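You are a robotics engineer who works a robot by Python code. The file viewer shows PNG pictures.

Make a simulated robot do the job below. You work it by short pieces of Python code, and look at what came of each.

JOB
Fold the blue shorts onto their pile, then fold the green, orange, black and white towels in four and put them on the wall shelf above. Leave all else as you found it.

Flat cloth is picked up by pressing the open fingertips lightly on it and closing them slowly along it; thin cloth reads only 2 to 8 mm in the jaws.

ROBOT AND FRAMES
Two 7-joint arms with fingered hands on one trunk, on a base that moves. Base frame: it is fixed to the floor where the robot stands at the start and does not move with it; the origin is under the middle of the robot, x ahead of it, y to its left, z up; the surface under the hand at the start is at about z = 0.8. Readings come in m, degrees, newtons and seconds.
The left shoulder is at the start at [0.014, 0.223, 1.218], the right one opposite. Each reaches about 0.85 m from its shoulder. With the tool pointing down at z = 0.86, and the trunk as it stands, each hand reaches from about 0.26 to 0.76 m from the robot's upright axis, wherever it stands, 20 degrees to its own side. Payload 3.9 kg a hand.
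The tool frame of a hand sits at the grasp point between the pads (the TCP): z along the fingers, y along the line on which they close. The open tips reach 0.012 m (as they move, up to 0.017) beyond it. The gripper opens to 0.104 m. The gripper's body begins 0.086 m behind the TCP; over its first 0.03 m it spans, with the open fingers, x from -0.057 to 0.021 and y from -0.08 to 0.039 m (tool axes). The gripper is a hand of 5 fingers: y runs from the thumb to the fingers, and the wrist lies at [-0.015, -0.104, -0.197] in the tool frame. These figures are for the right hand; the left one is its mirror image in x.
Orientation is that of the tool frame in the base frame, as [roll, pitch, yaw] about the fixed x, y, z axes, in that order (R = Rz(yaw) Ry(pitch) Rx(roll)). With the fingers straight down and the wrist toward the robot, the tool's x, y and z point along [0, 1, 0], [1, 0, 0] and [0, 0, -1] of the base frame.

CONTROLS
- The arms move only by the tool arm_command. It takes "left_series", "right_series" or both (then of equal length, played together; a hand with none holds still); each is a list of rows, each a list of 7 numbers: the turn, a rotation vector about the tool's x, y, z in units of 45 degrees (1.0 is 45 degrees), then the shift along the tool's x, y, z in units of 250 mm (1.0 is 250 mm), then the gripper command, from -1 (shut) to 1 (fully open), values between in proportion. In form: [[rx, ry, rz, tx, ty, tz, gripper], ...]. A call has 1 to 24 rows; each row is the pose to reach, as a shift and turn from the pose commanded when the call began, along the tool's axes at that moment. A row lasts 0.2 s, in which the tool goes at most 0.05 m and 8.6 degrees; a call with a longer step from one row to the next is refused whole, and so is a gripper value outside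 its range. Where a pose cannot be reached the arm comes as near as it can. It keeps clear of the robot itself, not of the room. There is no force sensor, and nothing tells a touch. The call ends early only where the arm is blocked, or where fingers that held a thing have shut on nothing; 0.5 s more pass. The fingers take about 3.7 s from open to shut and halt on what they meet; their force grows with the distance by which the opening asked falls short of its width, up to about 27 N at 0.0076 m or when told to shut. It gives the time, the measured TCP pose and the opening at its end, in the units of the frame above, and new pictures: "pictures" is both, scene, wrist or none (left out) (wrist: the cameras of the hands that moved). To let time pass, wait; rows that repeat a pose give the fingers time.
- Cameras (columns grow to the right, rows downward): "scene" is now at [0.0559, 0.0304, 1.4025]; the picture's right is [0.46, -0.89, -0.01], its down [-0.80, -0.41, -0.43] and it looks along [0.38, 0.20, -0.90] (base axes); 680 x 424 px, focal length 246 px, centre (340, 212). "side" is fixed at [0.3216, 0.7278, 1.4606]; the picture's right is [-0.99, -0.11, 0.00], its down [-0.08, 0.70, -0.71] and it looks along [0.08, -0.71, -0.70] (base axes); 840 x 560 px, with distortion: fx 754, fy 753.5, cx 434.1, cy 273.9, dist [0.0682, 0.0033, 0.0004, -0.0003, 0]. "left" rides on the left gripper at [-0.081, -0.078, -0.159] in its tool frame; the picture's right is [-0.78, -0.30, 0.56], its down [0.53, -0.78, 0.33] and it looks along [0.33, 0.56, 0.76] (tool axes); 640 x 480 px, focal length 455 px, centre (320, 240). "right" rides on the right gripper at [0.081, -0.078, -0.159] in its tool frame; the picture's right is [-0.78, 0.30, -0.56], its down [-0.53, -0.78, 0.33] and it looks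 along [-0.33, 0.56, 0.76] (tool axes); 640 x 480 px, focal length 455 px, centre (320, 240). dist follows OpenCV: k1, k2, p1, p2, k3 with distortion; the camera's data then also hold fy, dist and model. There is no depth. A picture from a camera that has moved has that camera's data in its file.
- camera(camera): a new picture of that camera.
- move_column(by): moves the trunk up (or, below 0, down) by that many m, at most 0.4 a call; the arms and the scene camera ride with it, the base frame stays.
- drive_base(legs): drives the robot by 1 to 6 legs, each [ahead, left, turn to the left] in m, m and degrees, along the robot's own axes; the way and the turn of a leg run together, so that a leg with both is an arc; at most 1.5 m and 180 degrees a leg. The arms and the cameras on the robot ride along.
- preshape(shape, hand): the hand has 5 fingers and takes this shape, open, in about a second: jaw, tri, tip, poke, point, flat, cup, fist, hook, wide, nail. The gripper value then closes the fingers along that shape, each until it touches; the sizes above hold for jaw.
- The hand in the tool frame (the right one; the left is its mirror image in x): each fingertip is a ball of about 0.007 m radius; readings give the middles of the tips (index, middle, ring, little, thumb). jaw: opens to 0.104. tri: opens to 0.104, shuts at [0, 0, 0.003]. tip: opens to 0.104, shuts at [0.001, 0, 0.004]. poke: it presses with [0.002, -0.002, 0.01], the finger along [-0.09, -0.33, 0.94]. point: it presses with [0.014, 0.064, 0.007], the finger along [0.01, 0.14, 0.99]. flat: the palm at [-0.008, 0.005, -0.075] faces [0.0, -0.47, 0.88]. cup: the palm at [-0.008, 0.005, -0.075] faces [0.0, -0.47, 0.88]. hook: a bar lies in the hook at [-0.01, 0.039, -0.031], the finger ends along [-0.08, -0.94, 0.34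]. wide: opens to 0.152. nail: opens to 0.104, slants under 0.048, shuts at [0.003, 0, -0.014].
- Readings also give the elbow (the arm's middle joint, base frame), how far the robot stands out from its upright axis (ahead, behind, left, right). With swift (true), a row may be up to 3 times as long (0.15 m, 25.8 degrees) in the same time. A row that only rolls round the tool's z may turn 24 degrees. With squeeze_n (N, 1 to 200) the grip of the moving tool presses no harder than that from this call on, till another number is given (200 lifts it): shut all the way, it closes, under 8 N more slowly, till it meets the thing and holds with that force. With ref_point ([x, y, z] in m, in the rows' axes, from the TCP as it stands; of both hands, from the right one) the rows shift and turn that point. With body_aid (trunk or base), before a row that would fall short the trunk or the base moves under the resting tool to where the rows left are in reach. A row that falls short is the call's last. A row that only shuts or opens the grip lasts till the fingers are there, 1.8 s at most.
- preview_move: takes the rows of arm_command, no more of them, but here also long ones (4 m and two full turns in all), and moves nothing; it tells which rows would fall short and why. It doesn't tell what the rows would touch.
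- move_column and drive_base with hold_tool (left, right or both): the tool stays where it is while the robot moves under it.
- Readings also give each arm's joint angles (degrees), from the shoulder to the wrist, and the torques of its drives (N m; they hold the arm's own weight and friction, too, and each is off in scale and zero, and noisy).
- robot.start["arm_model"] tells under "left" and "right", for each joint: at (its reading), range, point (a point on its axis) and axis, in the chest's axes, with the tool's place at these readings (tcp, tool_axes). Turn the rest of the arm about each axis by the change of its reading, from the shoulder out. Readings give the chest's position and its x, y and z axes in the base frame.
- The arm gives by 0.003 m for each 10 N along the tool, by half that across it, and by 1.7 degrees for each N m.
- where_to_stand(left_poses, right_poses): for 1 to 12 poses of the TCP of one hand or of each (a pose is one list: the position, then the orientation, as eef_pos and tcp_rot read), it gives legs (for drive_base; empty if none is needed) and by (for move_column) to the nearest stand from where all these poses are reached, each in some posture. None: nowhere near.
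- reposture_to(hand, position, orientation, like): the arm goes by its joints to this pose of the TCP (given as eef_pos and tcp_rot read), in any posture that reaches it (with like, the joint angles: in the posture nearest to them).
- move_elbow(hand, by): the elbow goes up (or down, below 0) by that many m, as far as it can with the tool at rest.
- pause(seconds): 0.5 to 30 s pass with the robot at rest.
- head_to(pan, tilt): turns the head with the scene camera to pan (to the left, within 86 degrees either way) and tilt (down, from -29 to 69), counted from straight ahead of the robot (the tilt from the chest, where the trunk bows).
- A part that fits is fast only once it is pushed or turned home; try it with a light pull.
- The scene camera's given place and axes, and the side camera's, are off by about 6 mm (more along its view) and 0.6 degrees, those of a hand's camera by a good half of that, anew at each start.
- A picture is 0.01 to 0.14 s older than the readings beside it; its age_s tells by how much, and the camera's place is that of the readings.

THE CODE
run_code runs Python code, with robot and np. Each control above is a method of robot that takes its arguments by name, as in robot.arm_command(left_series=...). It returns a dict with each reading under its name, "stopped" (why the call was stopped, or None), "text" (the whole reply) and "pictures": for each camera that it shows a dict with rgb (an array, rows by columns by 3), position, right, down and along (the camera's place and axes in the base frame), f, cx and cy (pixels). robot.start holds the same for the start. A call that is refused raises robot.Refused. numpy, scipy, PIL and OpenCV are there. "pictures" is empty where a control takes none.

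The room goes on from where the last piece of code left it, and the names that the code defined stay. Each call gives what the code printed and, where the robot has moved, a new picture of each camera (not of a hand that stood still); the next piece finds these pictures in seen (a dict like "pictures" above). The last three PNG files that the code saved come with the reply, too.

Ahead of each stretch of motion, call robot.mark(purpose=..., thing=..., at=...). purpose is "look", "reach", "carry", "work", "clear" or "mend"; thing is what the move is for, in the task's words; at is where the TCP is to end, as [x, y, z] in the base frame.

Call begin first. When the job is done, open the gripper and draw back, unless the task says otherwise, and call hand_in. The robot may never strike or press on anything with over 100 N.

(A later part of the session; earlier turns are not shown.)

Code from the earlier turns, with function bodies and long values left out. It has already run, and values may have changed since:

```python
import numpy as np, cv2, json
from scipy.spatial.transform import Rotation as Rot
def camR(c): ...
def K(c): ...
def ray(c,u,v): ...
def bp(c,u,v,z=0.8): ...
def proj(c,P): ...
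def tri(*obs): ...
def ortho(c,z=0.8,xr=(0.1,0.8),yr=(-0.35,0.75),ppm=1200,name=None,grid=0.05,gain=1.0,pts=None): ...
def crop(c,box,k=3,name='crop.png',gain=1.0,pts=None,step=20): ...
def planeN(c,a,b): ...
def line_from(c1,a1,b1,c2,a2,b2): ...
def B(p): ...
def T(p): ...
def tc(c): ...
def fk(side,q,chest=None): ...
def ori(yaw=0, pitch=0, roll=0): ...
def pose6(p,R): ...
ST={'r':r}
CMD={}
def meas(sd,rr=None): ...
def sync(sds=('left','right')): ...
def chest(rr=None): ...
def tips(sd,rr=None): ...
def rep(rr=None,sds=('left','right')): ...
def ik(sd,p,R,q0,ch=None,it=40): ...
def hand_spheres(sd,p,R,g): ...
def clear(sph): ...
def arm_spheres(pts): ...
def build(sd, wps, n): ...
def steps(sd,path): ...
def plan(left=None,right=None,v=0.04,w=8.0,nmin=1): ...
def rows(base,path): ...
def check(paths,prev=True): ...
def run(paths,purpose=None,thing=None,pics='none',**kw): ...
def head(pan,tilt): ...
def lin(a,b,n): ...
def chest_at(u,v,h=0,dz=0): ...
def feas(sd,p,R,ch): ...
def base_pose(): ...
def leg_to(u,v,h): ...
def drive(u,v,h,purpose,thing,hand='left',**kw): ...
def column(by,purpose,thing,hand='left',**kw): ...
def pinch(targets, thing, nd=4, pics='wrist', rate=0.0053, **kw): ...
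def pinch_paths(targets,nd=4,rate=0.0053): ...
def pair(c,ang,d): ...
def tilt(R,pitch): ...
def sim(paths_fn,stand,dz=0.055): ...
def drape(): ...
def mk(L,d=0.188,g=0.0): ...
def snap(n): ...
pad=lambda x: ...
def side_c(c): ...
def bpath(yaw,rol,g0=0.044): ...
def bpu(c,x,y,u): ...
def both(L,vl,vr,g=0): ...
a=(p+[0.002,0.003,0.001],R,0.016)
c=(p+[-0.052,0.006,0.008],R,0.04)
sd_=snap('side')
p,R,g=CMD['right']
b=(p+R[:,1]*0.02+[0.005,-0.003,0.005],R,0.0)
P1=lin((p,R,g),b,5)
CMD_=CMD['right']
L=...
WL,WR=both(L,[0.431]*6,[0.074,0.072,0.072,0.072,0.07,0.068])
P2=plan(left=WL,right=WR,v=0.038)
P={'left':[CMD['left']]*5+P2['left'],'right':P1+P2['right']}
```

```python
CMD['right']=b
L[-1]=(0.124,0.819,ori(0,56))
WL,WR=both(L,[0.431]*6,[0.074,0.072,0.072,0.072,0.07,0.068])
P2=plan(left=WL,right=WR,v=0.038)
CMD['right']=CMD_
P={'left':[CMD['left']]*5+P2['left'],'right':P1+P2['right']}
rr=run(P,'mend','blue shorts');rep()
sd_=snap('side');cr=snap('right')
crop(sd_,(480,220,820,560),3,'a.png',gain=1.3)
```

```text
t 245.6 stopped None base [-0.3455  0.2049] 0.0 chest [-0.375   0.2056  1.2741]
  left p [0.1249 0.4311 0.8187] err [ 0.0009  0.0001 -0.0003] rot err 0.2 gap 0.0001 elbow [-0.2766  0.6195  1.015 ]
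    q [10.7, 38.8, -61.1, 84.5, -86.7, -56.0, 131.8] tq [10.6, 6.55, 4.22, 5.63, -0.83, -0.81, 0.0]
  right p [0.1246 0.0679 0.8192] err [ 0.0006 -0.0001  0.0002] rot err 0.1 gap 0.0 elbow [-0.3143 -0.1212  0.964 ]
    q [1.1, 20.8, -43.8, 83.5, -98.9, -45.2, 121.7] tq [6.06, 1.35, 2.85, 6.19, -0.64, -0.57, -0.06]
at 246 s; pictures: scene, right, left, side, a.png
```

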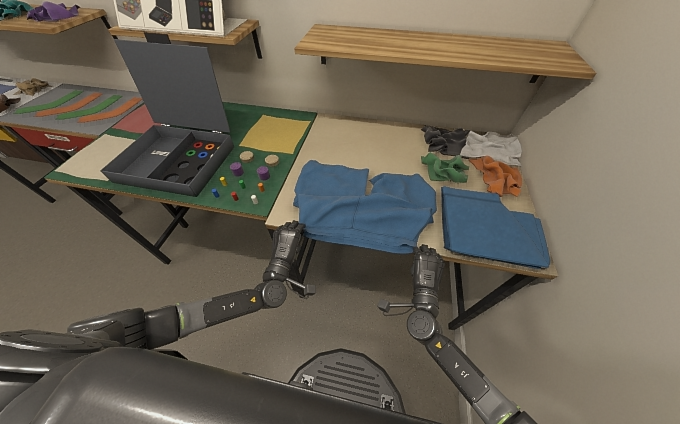

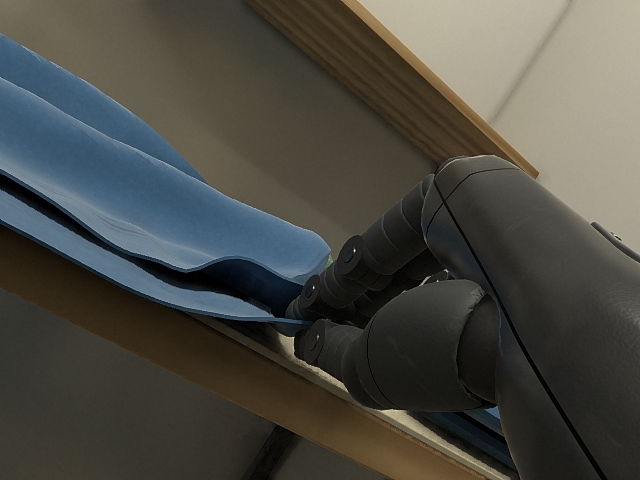

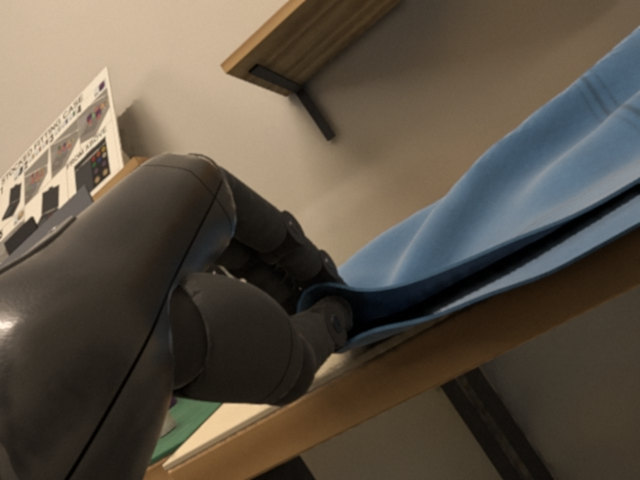

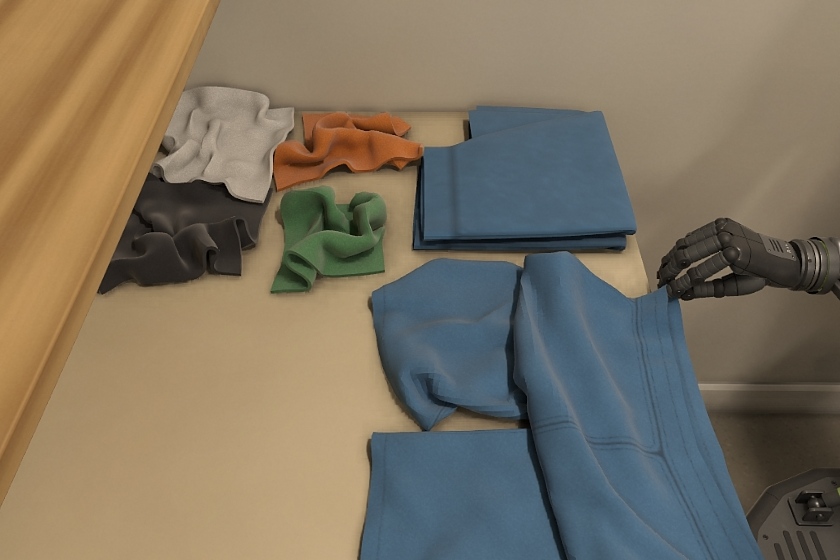

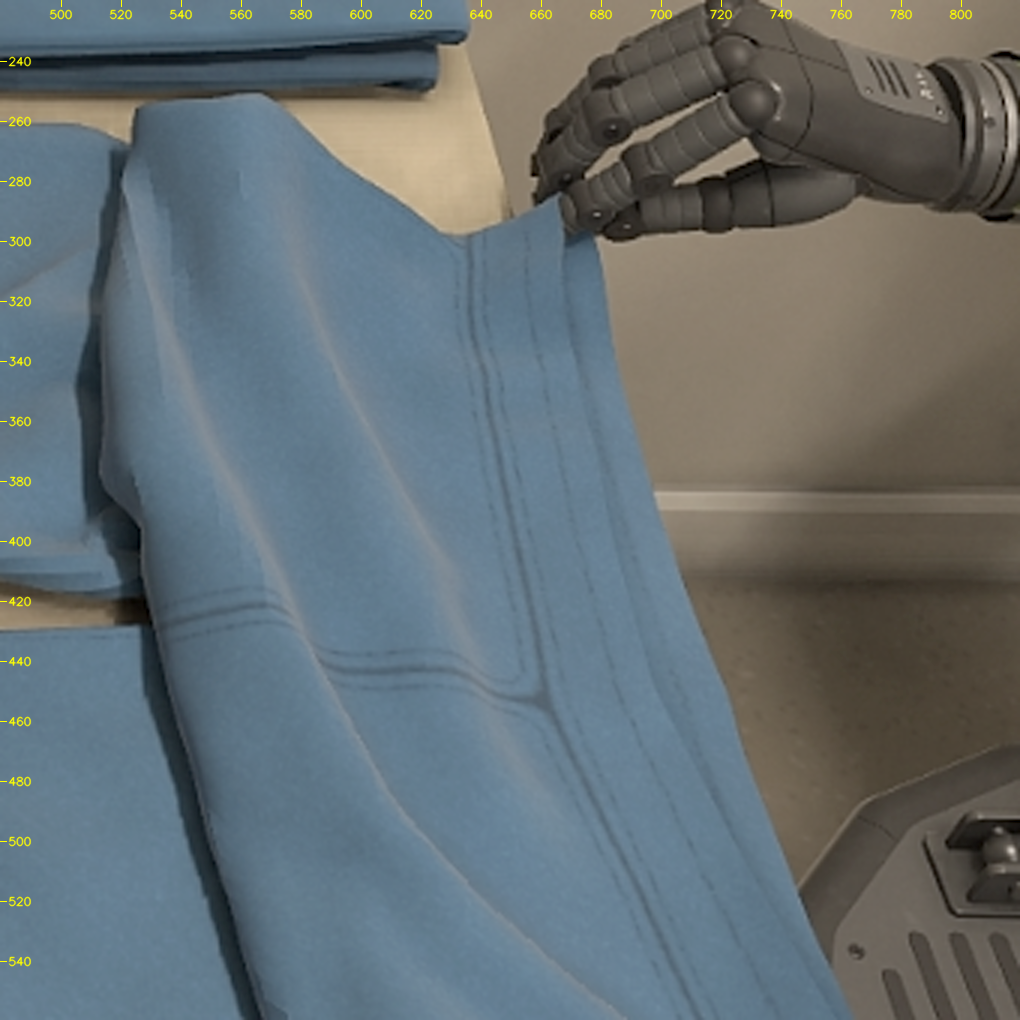

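```python
p,R,g=CMD['right']
idx=p+R@np.array([0.006,0.007,0.004])+[-0.002,0.002,0.004]
R2=ori(0,66)
b=(idx-R2@np.array([0.006,0.059,0.003]),R2,0.104)
P={'right':lin((p,R,0.0),b,19)+[b]}
check(P)
rr=run(P,'clear','blue shorts');rep(sds=['right']);print(tips('right'))
sd_=snap('side')
crop(sd_,(580,220,820,400),5,'a.png',gain=1.3)
```

```text
right 20 rows ikerr 0.0002 q [   6.   16.  -53.   61. -115.  -64.  144.] elbow [-0.293 -0.094  0.958] {'table': (0.055, 'f'), 'pile': (0.063, 'f')}
preview: every row is in reach
right fingertips at the last pose, as now bent (base frame): [[0.099, 0.09, 0.775], [0.098, 0.072, 0.771], [0.098, 0.054, 0.773], [0.089, 0.038, 0.78], [0.095, 0.081, 0.768]]
t 250.0 stopped None base [-0.3455  0.2049] 0.0 chest [-0.3752  0.2057  1.2741]
  right p [0.1034 0.0704 0.7738] err [ 0.0009  0.0004 -0.0001] rot err 0.0 gap 0.1012 elbow [-0.292  -0.0946  0.958 ]
    q [5.6, 16.3, -53.1, 60.9, -115.3, -64.2, 143.7] tq [5.37, 0.71, 2.0, 5.44, -0.62, -0.93, -0.07]
[[0.1293 0.0768 0.8255]
 [0.1311 0.0584 0.8265]
 [0.1282 0.0431 0.8283]
 [0.1095 0.0264 0.8336]
 [0.0795 0.0703 0.717 ]]
at 250 s; pictures: scene, right, side, a.png
```

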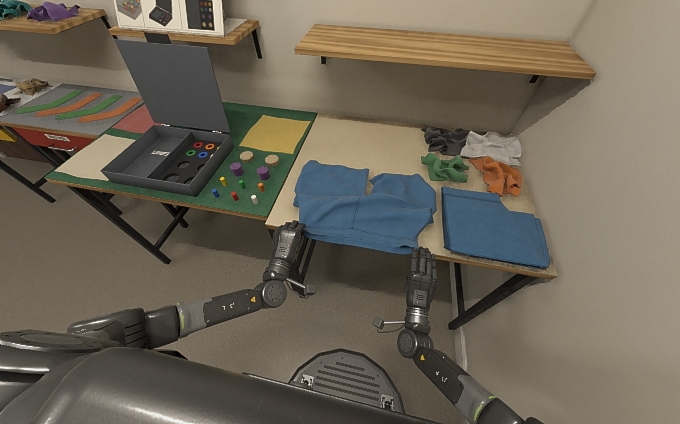

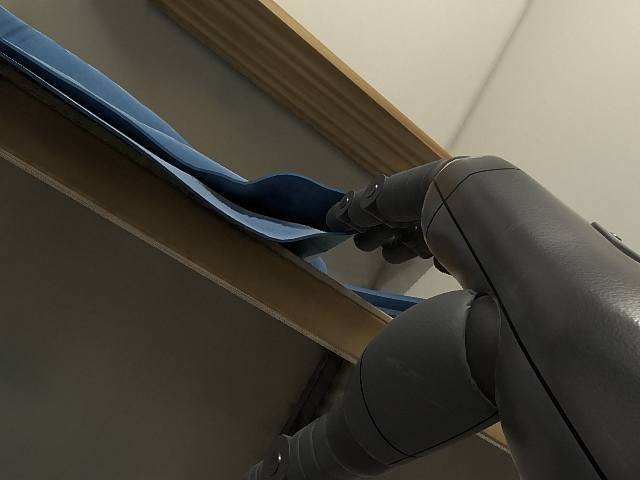

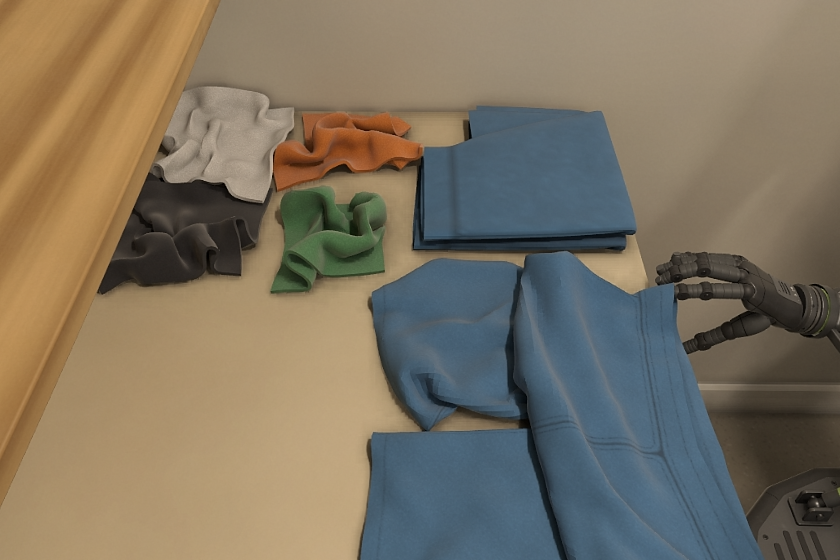

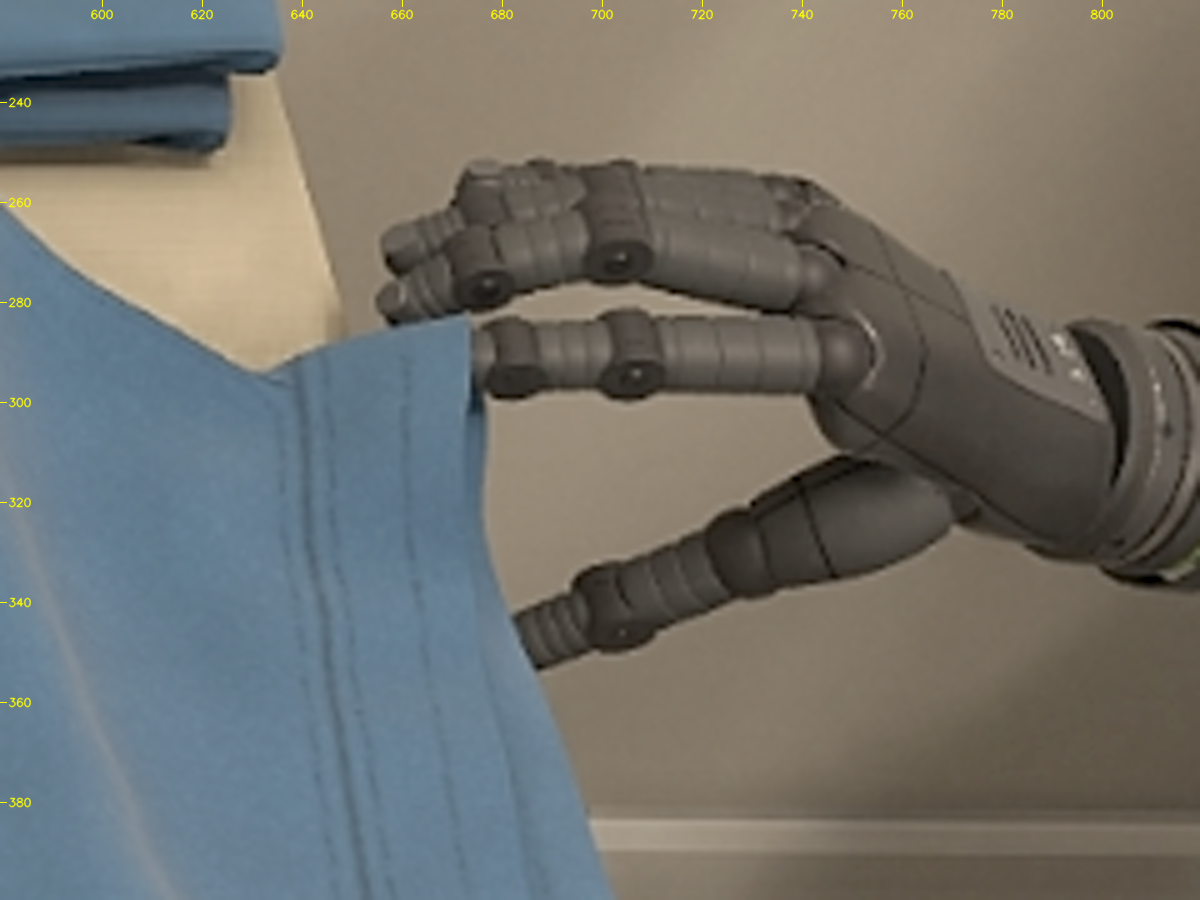

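```python
robot.mark(purpose='clear',thing='blue shorts',at=[float(x) for x in B(CMD['right'][0]).round(4)])
rr=robot.preshape(shape='tip',hand='right');ST['r']=rr;rep(sds=['right']);print(rr['right_fingertips']);print(tips('right'))
sd_=snap('side');cr=snap('right')
crop(sd_,(580,220,820,400),5,'a.png',gain=1.3);crop(cr,(220,120,480,360),4,'b.png',gain=1.5)
```

```text
t 250.9 stopped None base [-0.3455  0.2049] 0.0 chest [-0.3753  0.2057  1.2741]
  right p [0.1032 0.0703 0.7736] err [ 0.0007  0.0003 -0.0003] rot err 0.0 gap 0.1 elbow [-0.292  -0.0946  0.958 ]
    q [5.5, 16.3, -53.1, 60.9, -115.2, -64.2, 143.7] tq [5.83, 0.67, 2.22, 5.27, -0.62, -0.99, -0.02]
[[0.001, 0.0538, 0.0044], [-0.009, -0.004, -0.0452], [-0.0248, -0.0083, -0.0491], [-0.0359, -0.009, -0.0561], [0.0005, -0.0601, 0.0024]]
[[0.1291 0.0713 0.821 ]
 [0.0603 0.0613 0.7883]
 [0.055  0.0455 0.786 ]
 [0.0483 0.0344 0.7882]
 [0.081  0.0708 0.7177]]
at 251 s; pictures: scene, side, a.png, b.png
```

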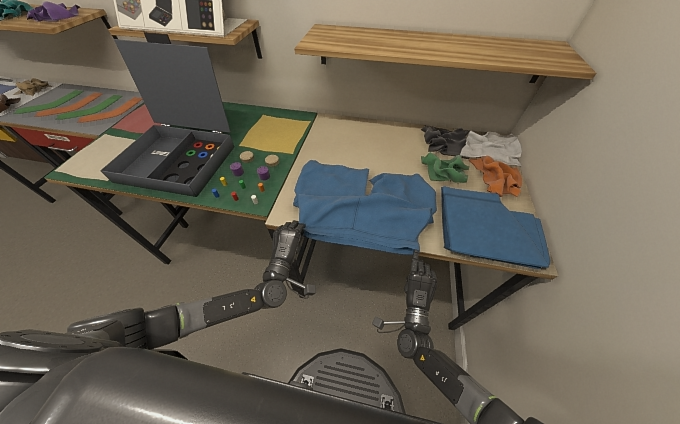

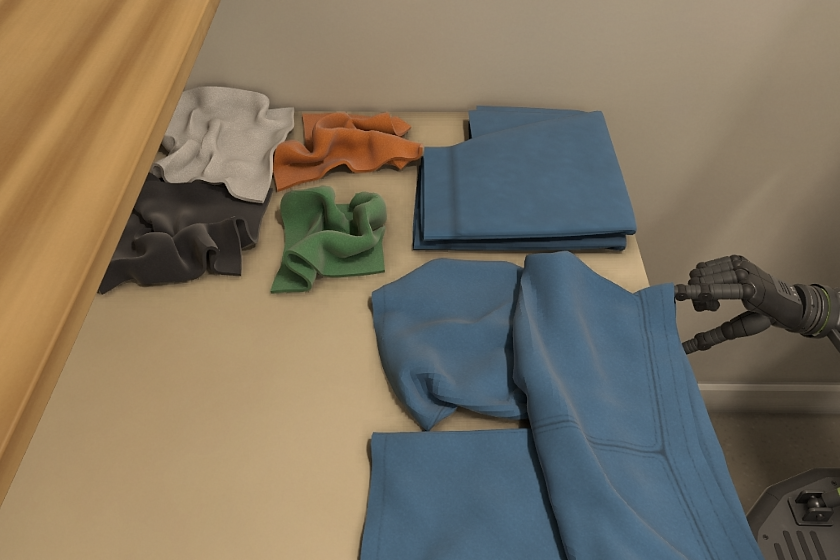

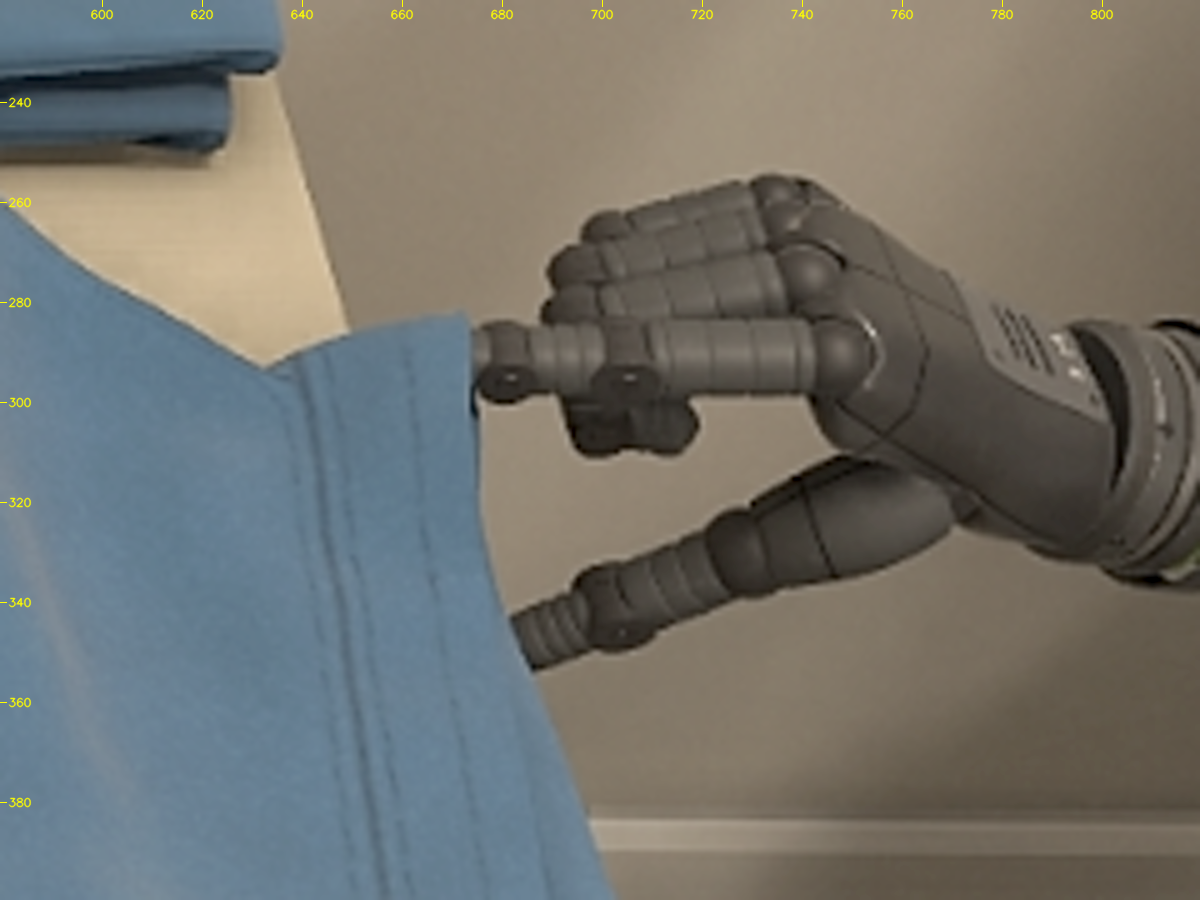

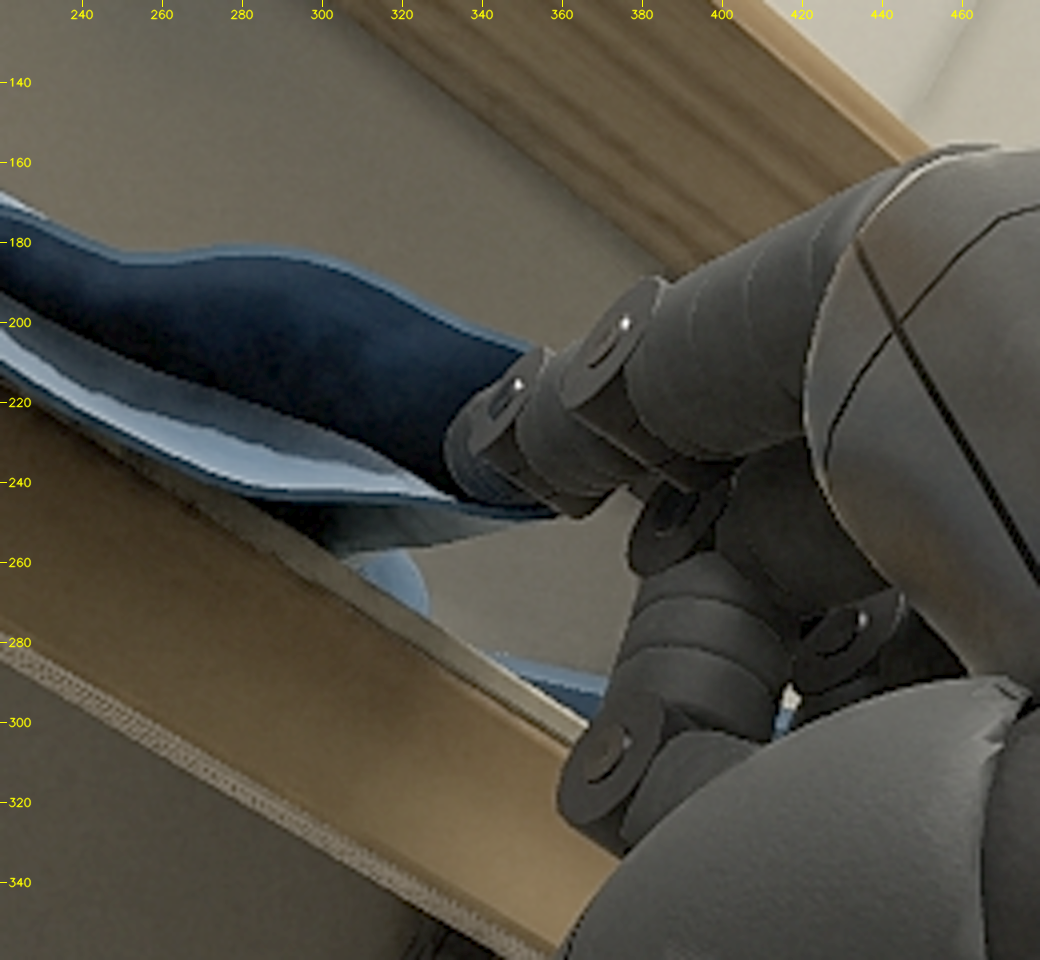

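```python
p,R,g=CMD['right']
P=plan(right=[(p+[-0.003,0.013,0.0],R,g),(p+[-0.025,0.016,0.004],R,g),(p+[-0.05,0.012,0.012],ori(0,62),g)],v=0.014)
rr=run(P,'clear','blue shorts');rep(sds=['right'])
sd_=snap('side');cr=snap('right')
crop(sd_,(580,220,820,400),5,'a.png',gain=1.3);crop(cr,(180,100,480,360),4,'b.png',gain=1.5)
```

```text
t 253.4 stopped None base [-0.3455  0.2049] 0.0 chest [-0.3756  0.2056  1.2741]
  right p [0.0534 0.0821 0.7854] err [ 0.001   0.0001 -0.0005] rot err 0.2 gap 0.1 elbow [-0.3377 -0.1144  0.961 ]
    q [-2.7, 19.8, -52.2, 75.4, -111.6, -61.5, 133.8] tq [3.54, 0.16, 1.49, 5.26, -0.85, -0.89, 0.02]
at 253 s; pictures: scene, right, side, a.png, b.png
```

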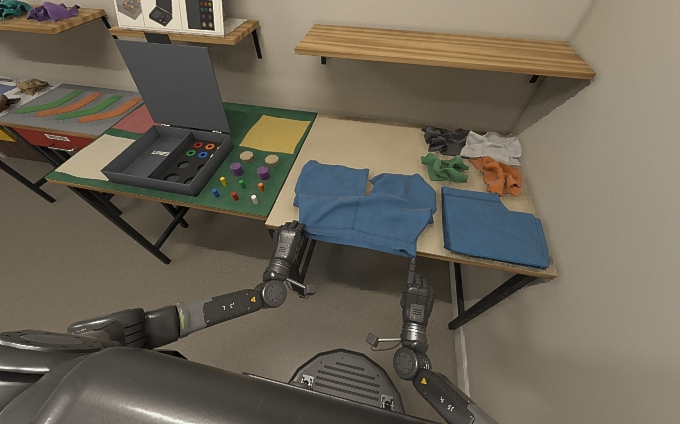

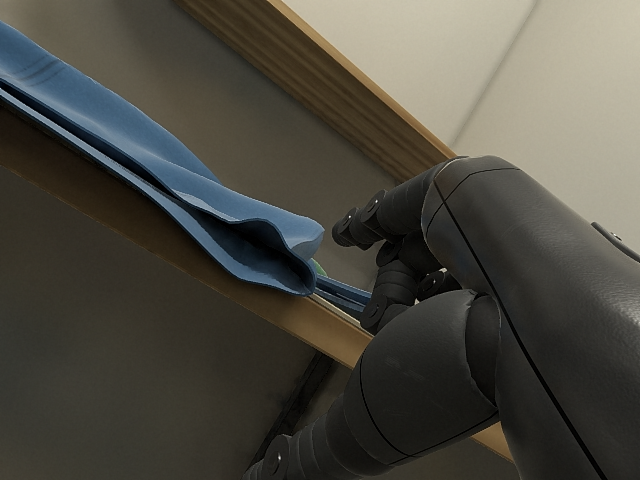

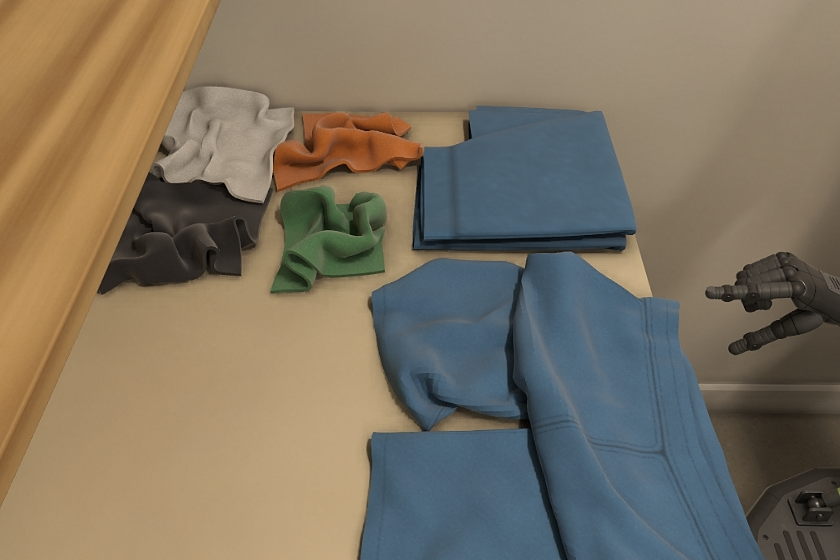

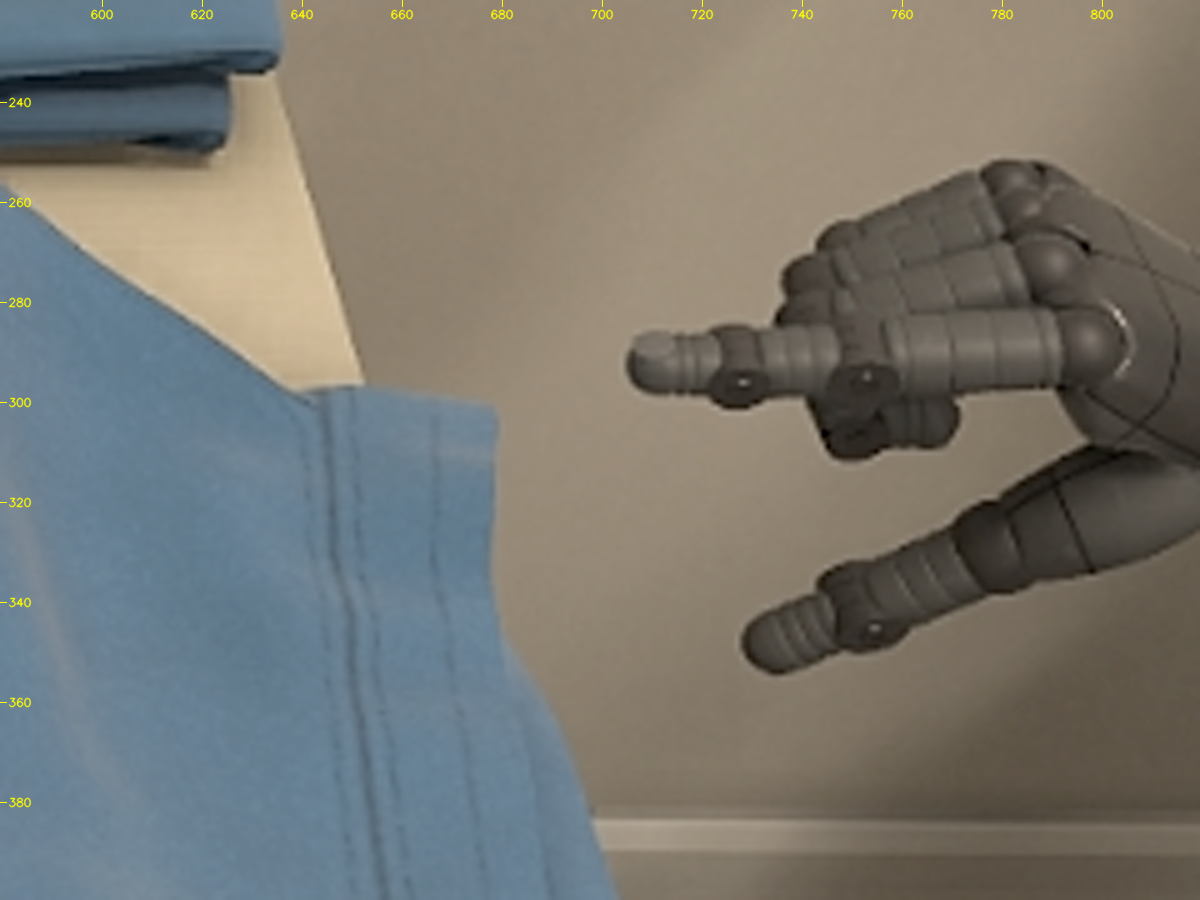

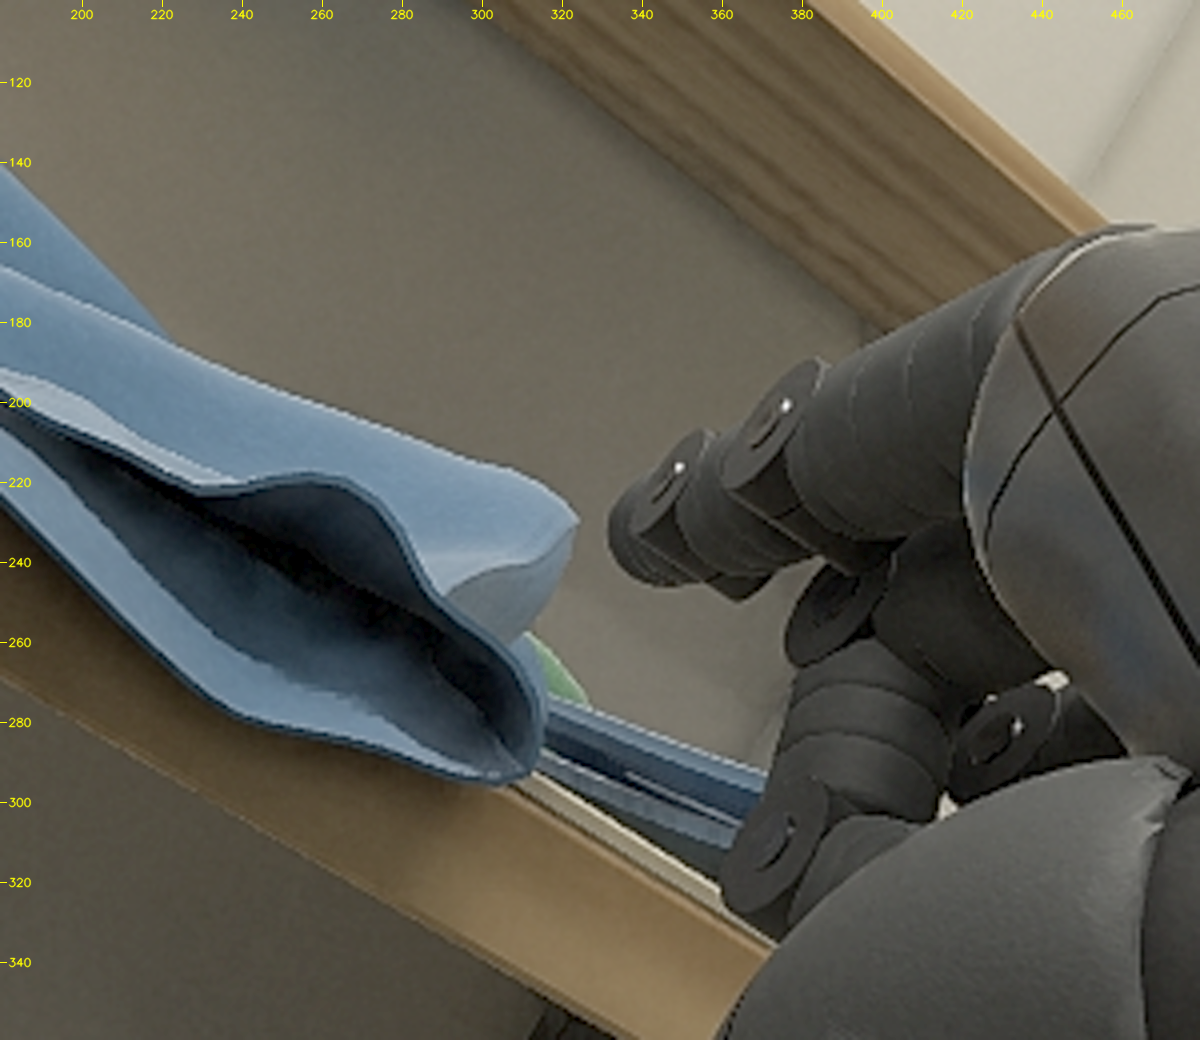

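```python
print(tri((cr,310,285),(sd_,679,301)))
cl=snap('left');crop(cl,(240,220,440,400),5,'a.png',gain=1.6,pts=tips('left'))
def rollz(R,a): return R@Rot.from_euler('z',a,degrees=True).as_matrix()
Rf=ori(0,56)
WL=[((0.124,0.405,0.885),rollz(Rf,35),0),((0.124,0.33,0.945),rollz(Rf,75),0),((0.122,0.23,0.955),rollz(Rf,115),0),((0.119,0.135,0.905),rollz(Rf,152),0),((0.116,0.088,0.845),rollz(Rf,176),0)]
WR=[((0.04,0.04,0.795),ori(3,58,3),0.104,0.25),((0.035,-0.02,0.805),ori(8,52,8),0.104,0.6),((0.035,-0.021,0.805),ori(8,52,8),0.104,1.0)]
P=plan(left=WL,right=WR,v=0.032,w=8.3);check(P)
```

```text
(array([0.1081, 0.07  , 0.8012]), [0.0014, 0.0014])
left 27 rows ikerr 0.0003 q [  89.  -23. -141.   68.   86.  -41.  -75.] elbow [-0.04   0.289  1.257] {'table': (0.067, 'f')}
right 27 rows ikerr 0.0003 q [  -4.   47.  -53.   91. -107.  -46.  151.] elbow [-0.342 -0.248  1.04 ] {'wall': (0.03, 'elbow')}
hand-hand (np.float64(0.042143982605174296), 'knuckle', 'f')
preview: every row is in reach
left fingertips at the last pose, as now bent (base frame): [[0.102, 0.104, 0.83], [0.108, 0.09, 0.842], [0.11, 0.073, 0.843], [0.1, 0.057, 0.85], [0.103, 0.103, 0.842]]
right fingertips at the last pose, as now bent (base frame): [[0.072, -0.006, 0.845], [0.005, -0.041, 0.829], [0.002, -0.059, 0.829], [0.001, -0.072, 0.833], [0.003, -0.025, 0.756]]
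at 253 s; pictures: scene, side, a.png
```

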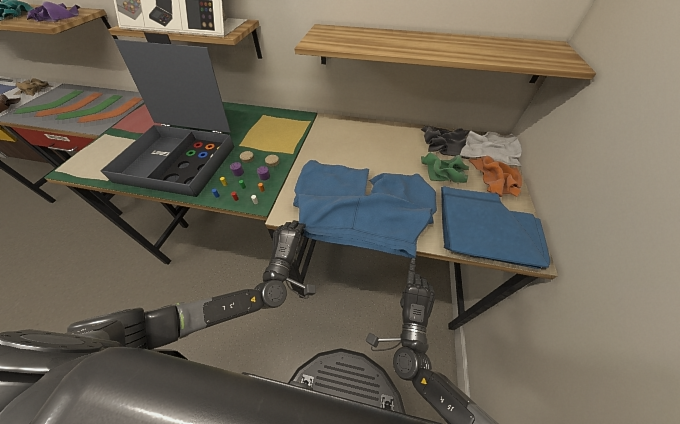

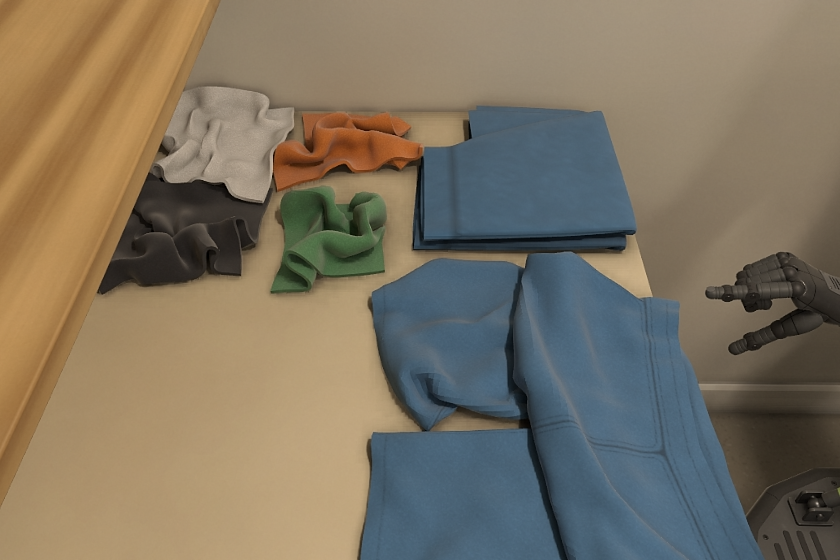

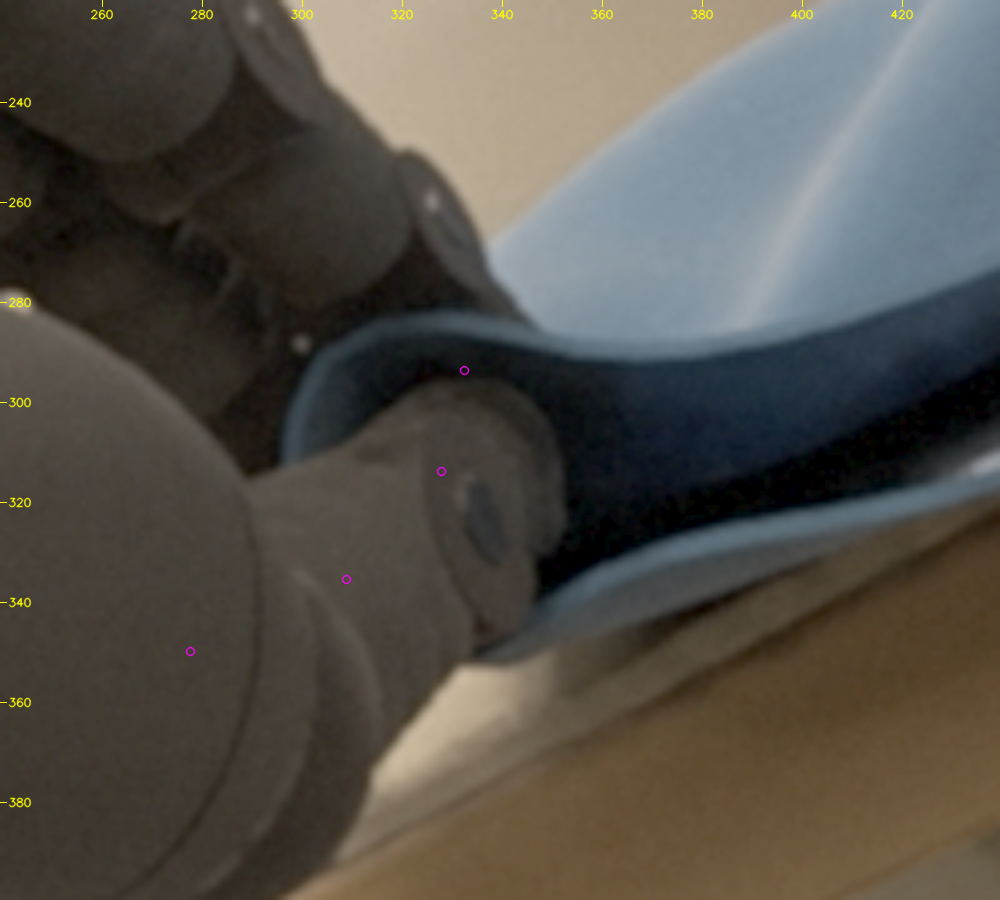

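```python
WL=[((0.124,0.405,0.885),rollz(Rf,35),0),((0.124,0.33,0.945),rollz(Rf,75),0),((0.122,0.23,0.955),rollz(Rf,115),0),((0.12,0.135,0.905),rollz(Rf,150),0),((0.119,0.09,0.843),rollz(Rf,170),0)]
WR=[((0.03,0.045,0.755),ori(0,52,0),0.104,0.45),((0.03,0.0449,0.755),ori(0,52,0),0.104,1.0)]
P=plan(left=WL,right=WR,v=0.032,w=8.3);check(P)
```

```text
left 26 rows ikerr 0.0003 q [  91.  -22. -143.   70.   84.  -36.  -68.] elbow [-0.038  0.294  1.262] {'table': (0.067, 'f')}
right 26 rows ikerr 0.0002 q [  -7.   25.  -49.   81. -104.  -54.  131.] elbow [-0.362 -0.144  0.973] {}
hand-hand (np.float64(0.026810033311478017), 'knuckle', 'f')
preview: every row is in reach
left fingertips at the last pose, as now bent (base frame): [[0.104, 0.105, 0.828], [0.111, 0.092, 0.841], [0.114, 0.076, 0.844], [0.105, 0.059, 0.852], [0.105, 0.105, 0.84]]
right fingertips at the last pose, as now bent (base frame): [[0.061, 0.054, 0.795], [-0.013, 0.035, 0.78], [-0.02, 0.018, 0.782], [-0.024, 0.006, 0.786], [-0.01, 0.044, 0.706]]
at 253 s; pictures: scene, side
```

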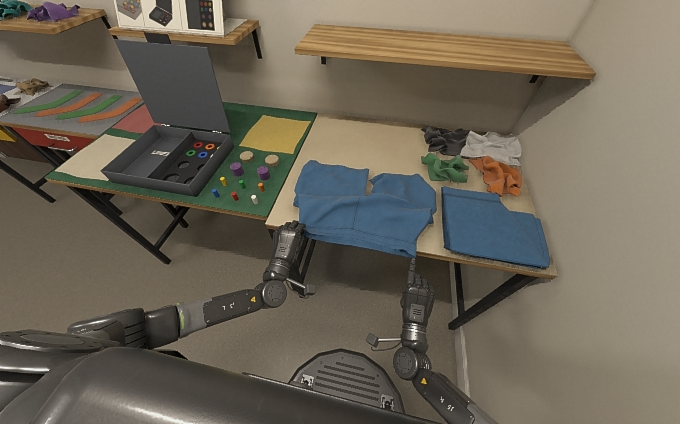

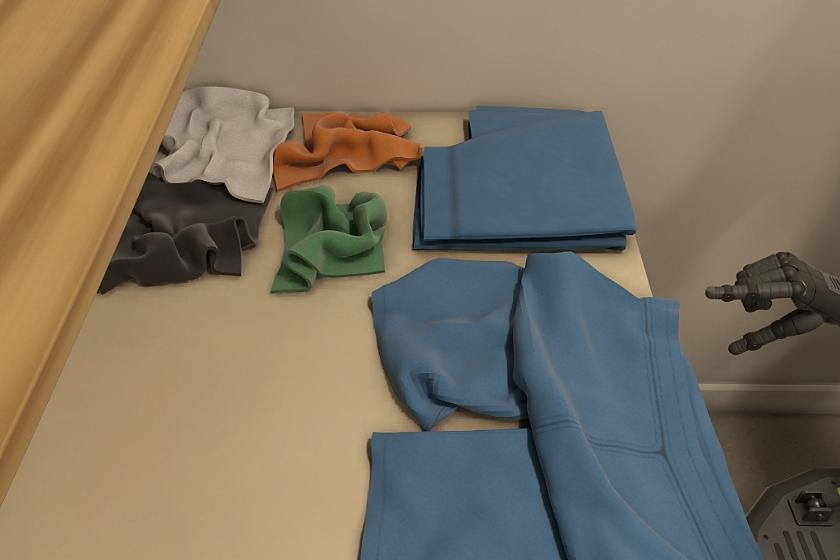

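```python
WR=[((0.03,0.04,0.735),ori(0,50,0),0.104,0.45),((0.03,0.0399,0.735),ori(0,50,0),0.104,1.0)]
P=plan(left=WL,right=WR,v=0.032,w=8.3)
rr=run(P,'work','blue shorts');rep()
sd_=snap('side');cl=snap('left');cr=snap('right')
crop(sd_,(480,220,820,560),3,'a.png',gain=1.3)
```

```text
t 260.6 stopped None base [-0.3455  0.2049] 0.0 chest [-0.3745  0.2032  1.2748]
  left p [0.1197 0.0899 0.8421] err [ 0.0007 -0.0001 -0.0009] rot err 0.0 gap 0.0 elbow [-0.0245  0.3402  1.214 ]
    q [81.0, -12.8, -126.4, 70.7, 68.0, -49.6, -72.2] tq [22.16, -2.41, 5.67, -0.74, -0.47, 0.41, 0.0]
  right p [0.0304 0.0401 0.7346] err [ 0.0004  0.0002 -0.0004] rot err 0.2 gap 0.1 elbow [-0.3577 -0.1392  0.971 ]
    q [-6.8, 24.3, -48.9, 77.5, -104.4, -52.7, 133.0] tq [2.82, 1.73, 2.11, 5.58, -0.76, -0.83, 0.05]
at 261 s; pictures: scene, right, left, side, a.png
```

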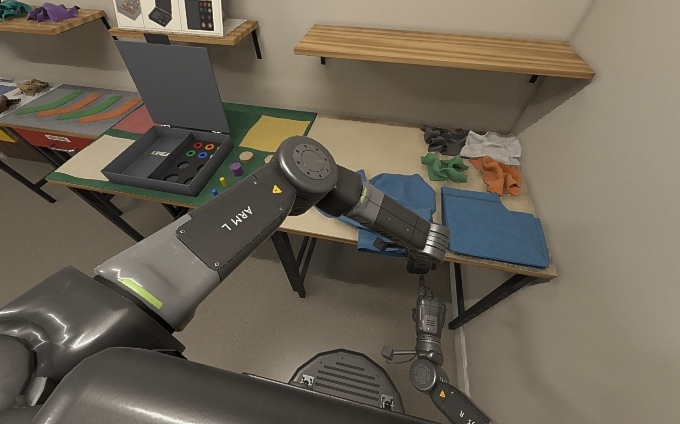

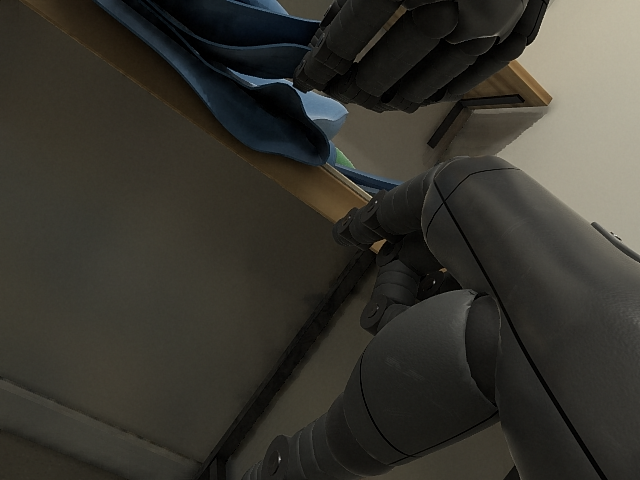

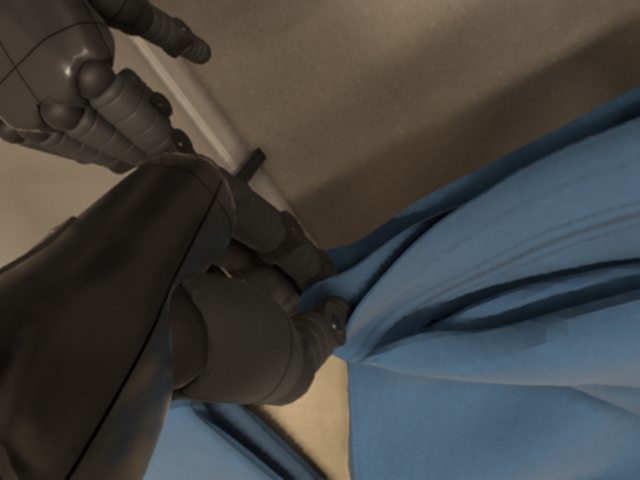

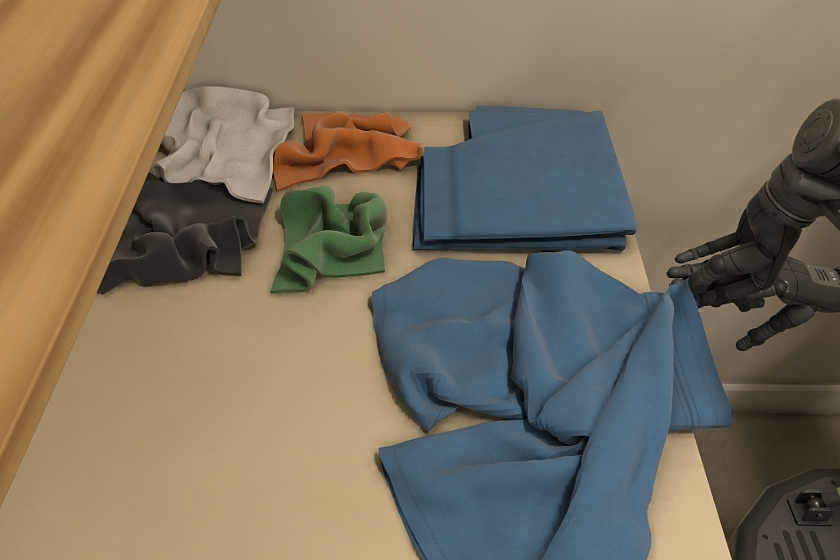

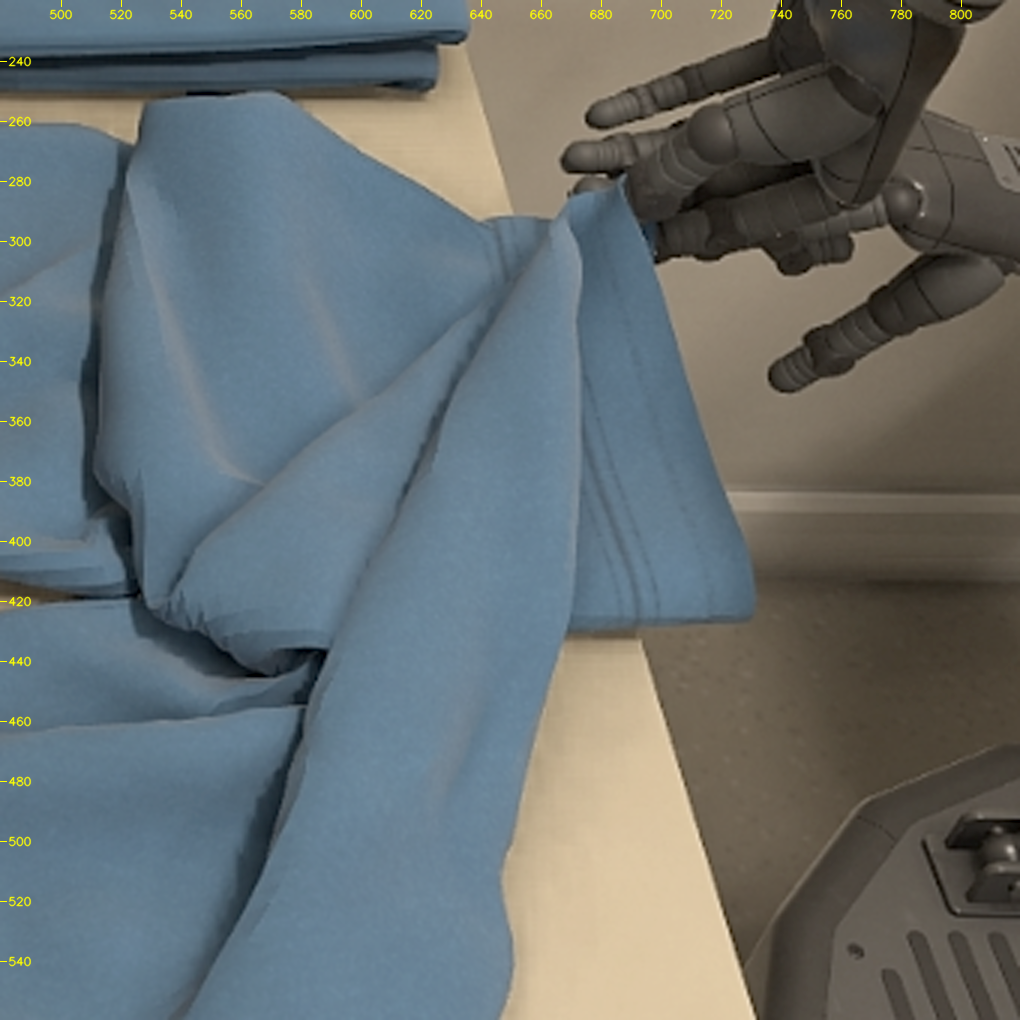

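```python
ortho(cl,0.82,(0.04,0.24),(0.0,0.30),3600,'a.png',grid=0.02,gain=1.6)
crop(cr,(60,0,420,200),3,'b.png',gain=1.7)
print(tips('left'))
print('A',tri((cr,328,150),(sd_,680,297)))
```

```text
[[0.1166 0.0925 0.8285]
 [0.1224 0.0792 0.8417]
 [0.1217 0.0624 0.844 ]
 [0.1115 0.0459 0.8518]
 [0.1153 0.0923 0.839 ]]
A (array([0.1043, 0.0612, 0.8023]), [0.0011, 0.0011])
at 261 s; pictures: a.png, b.png
```

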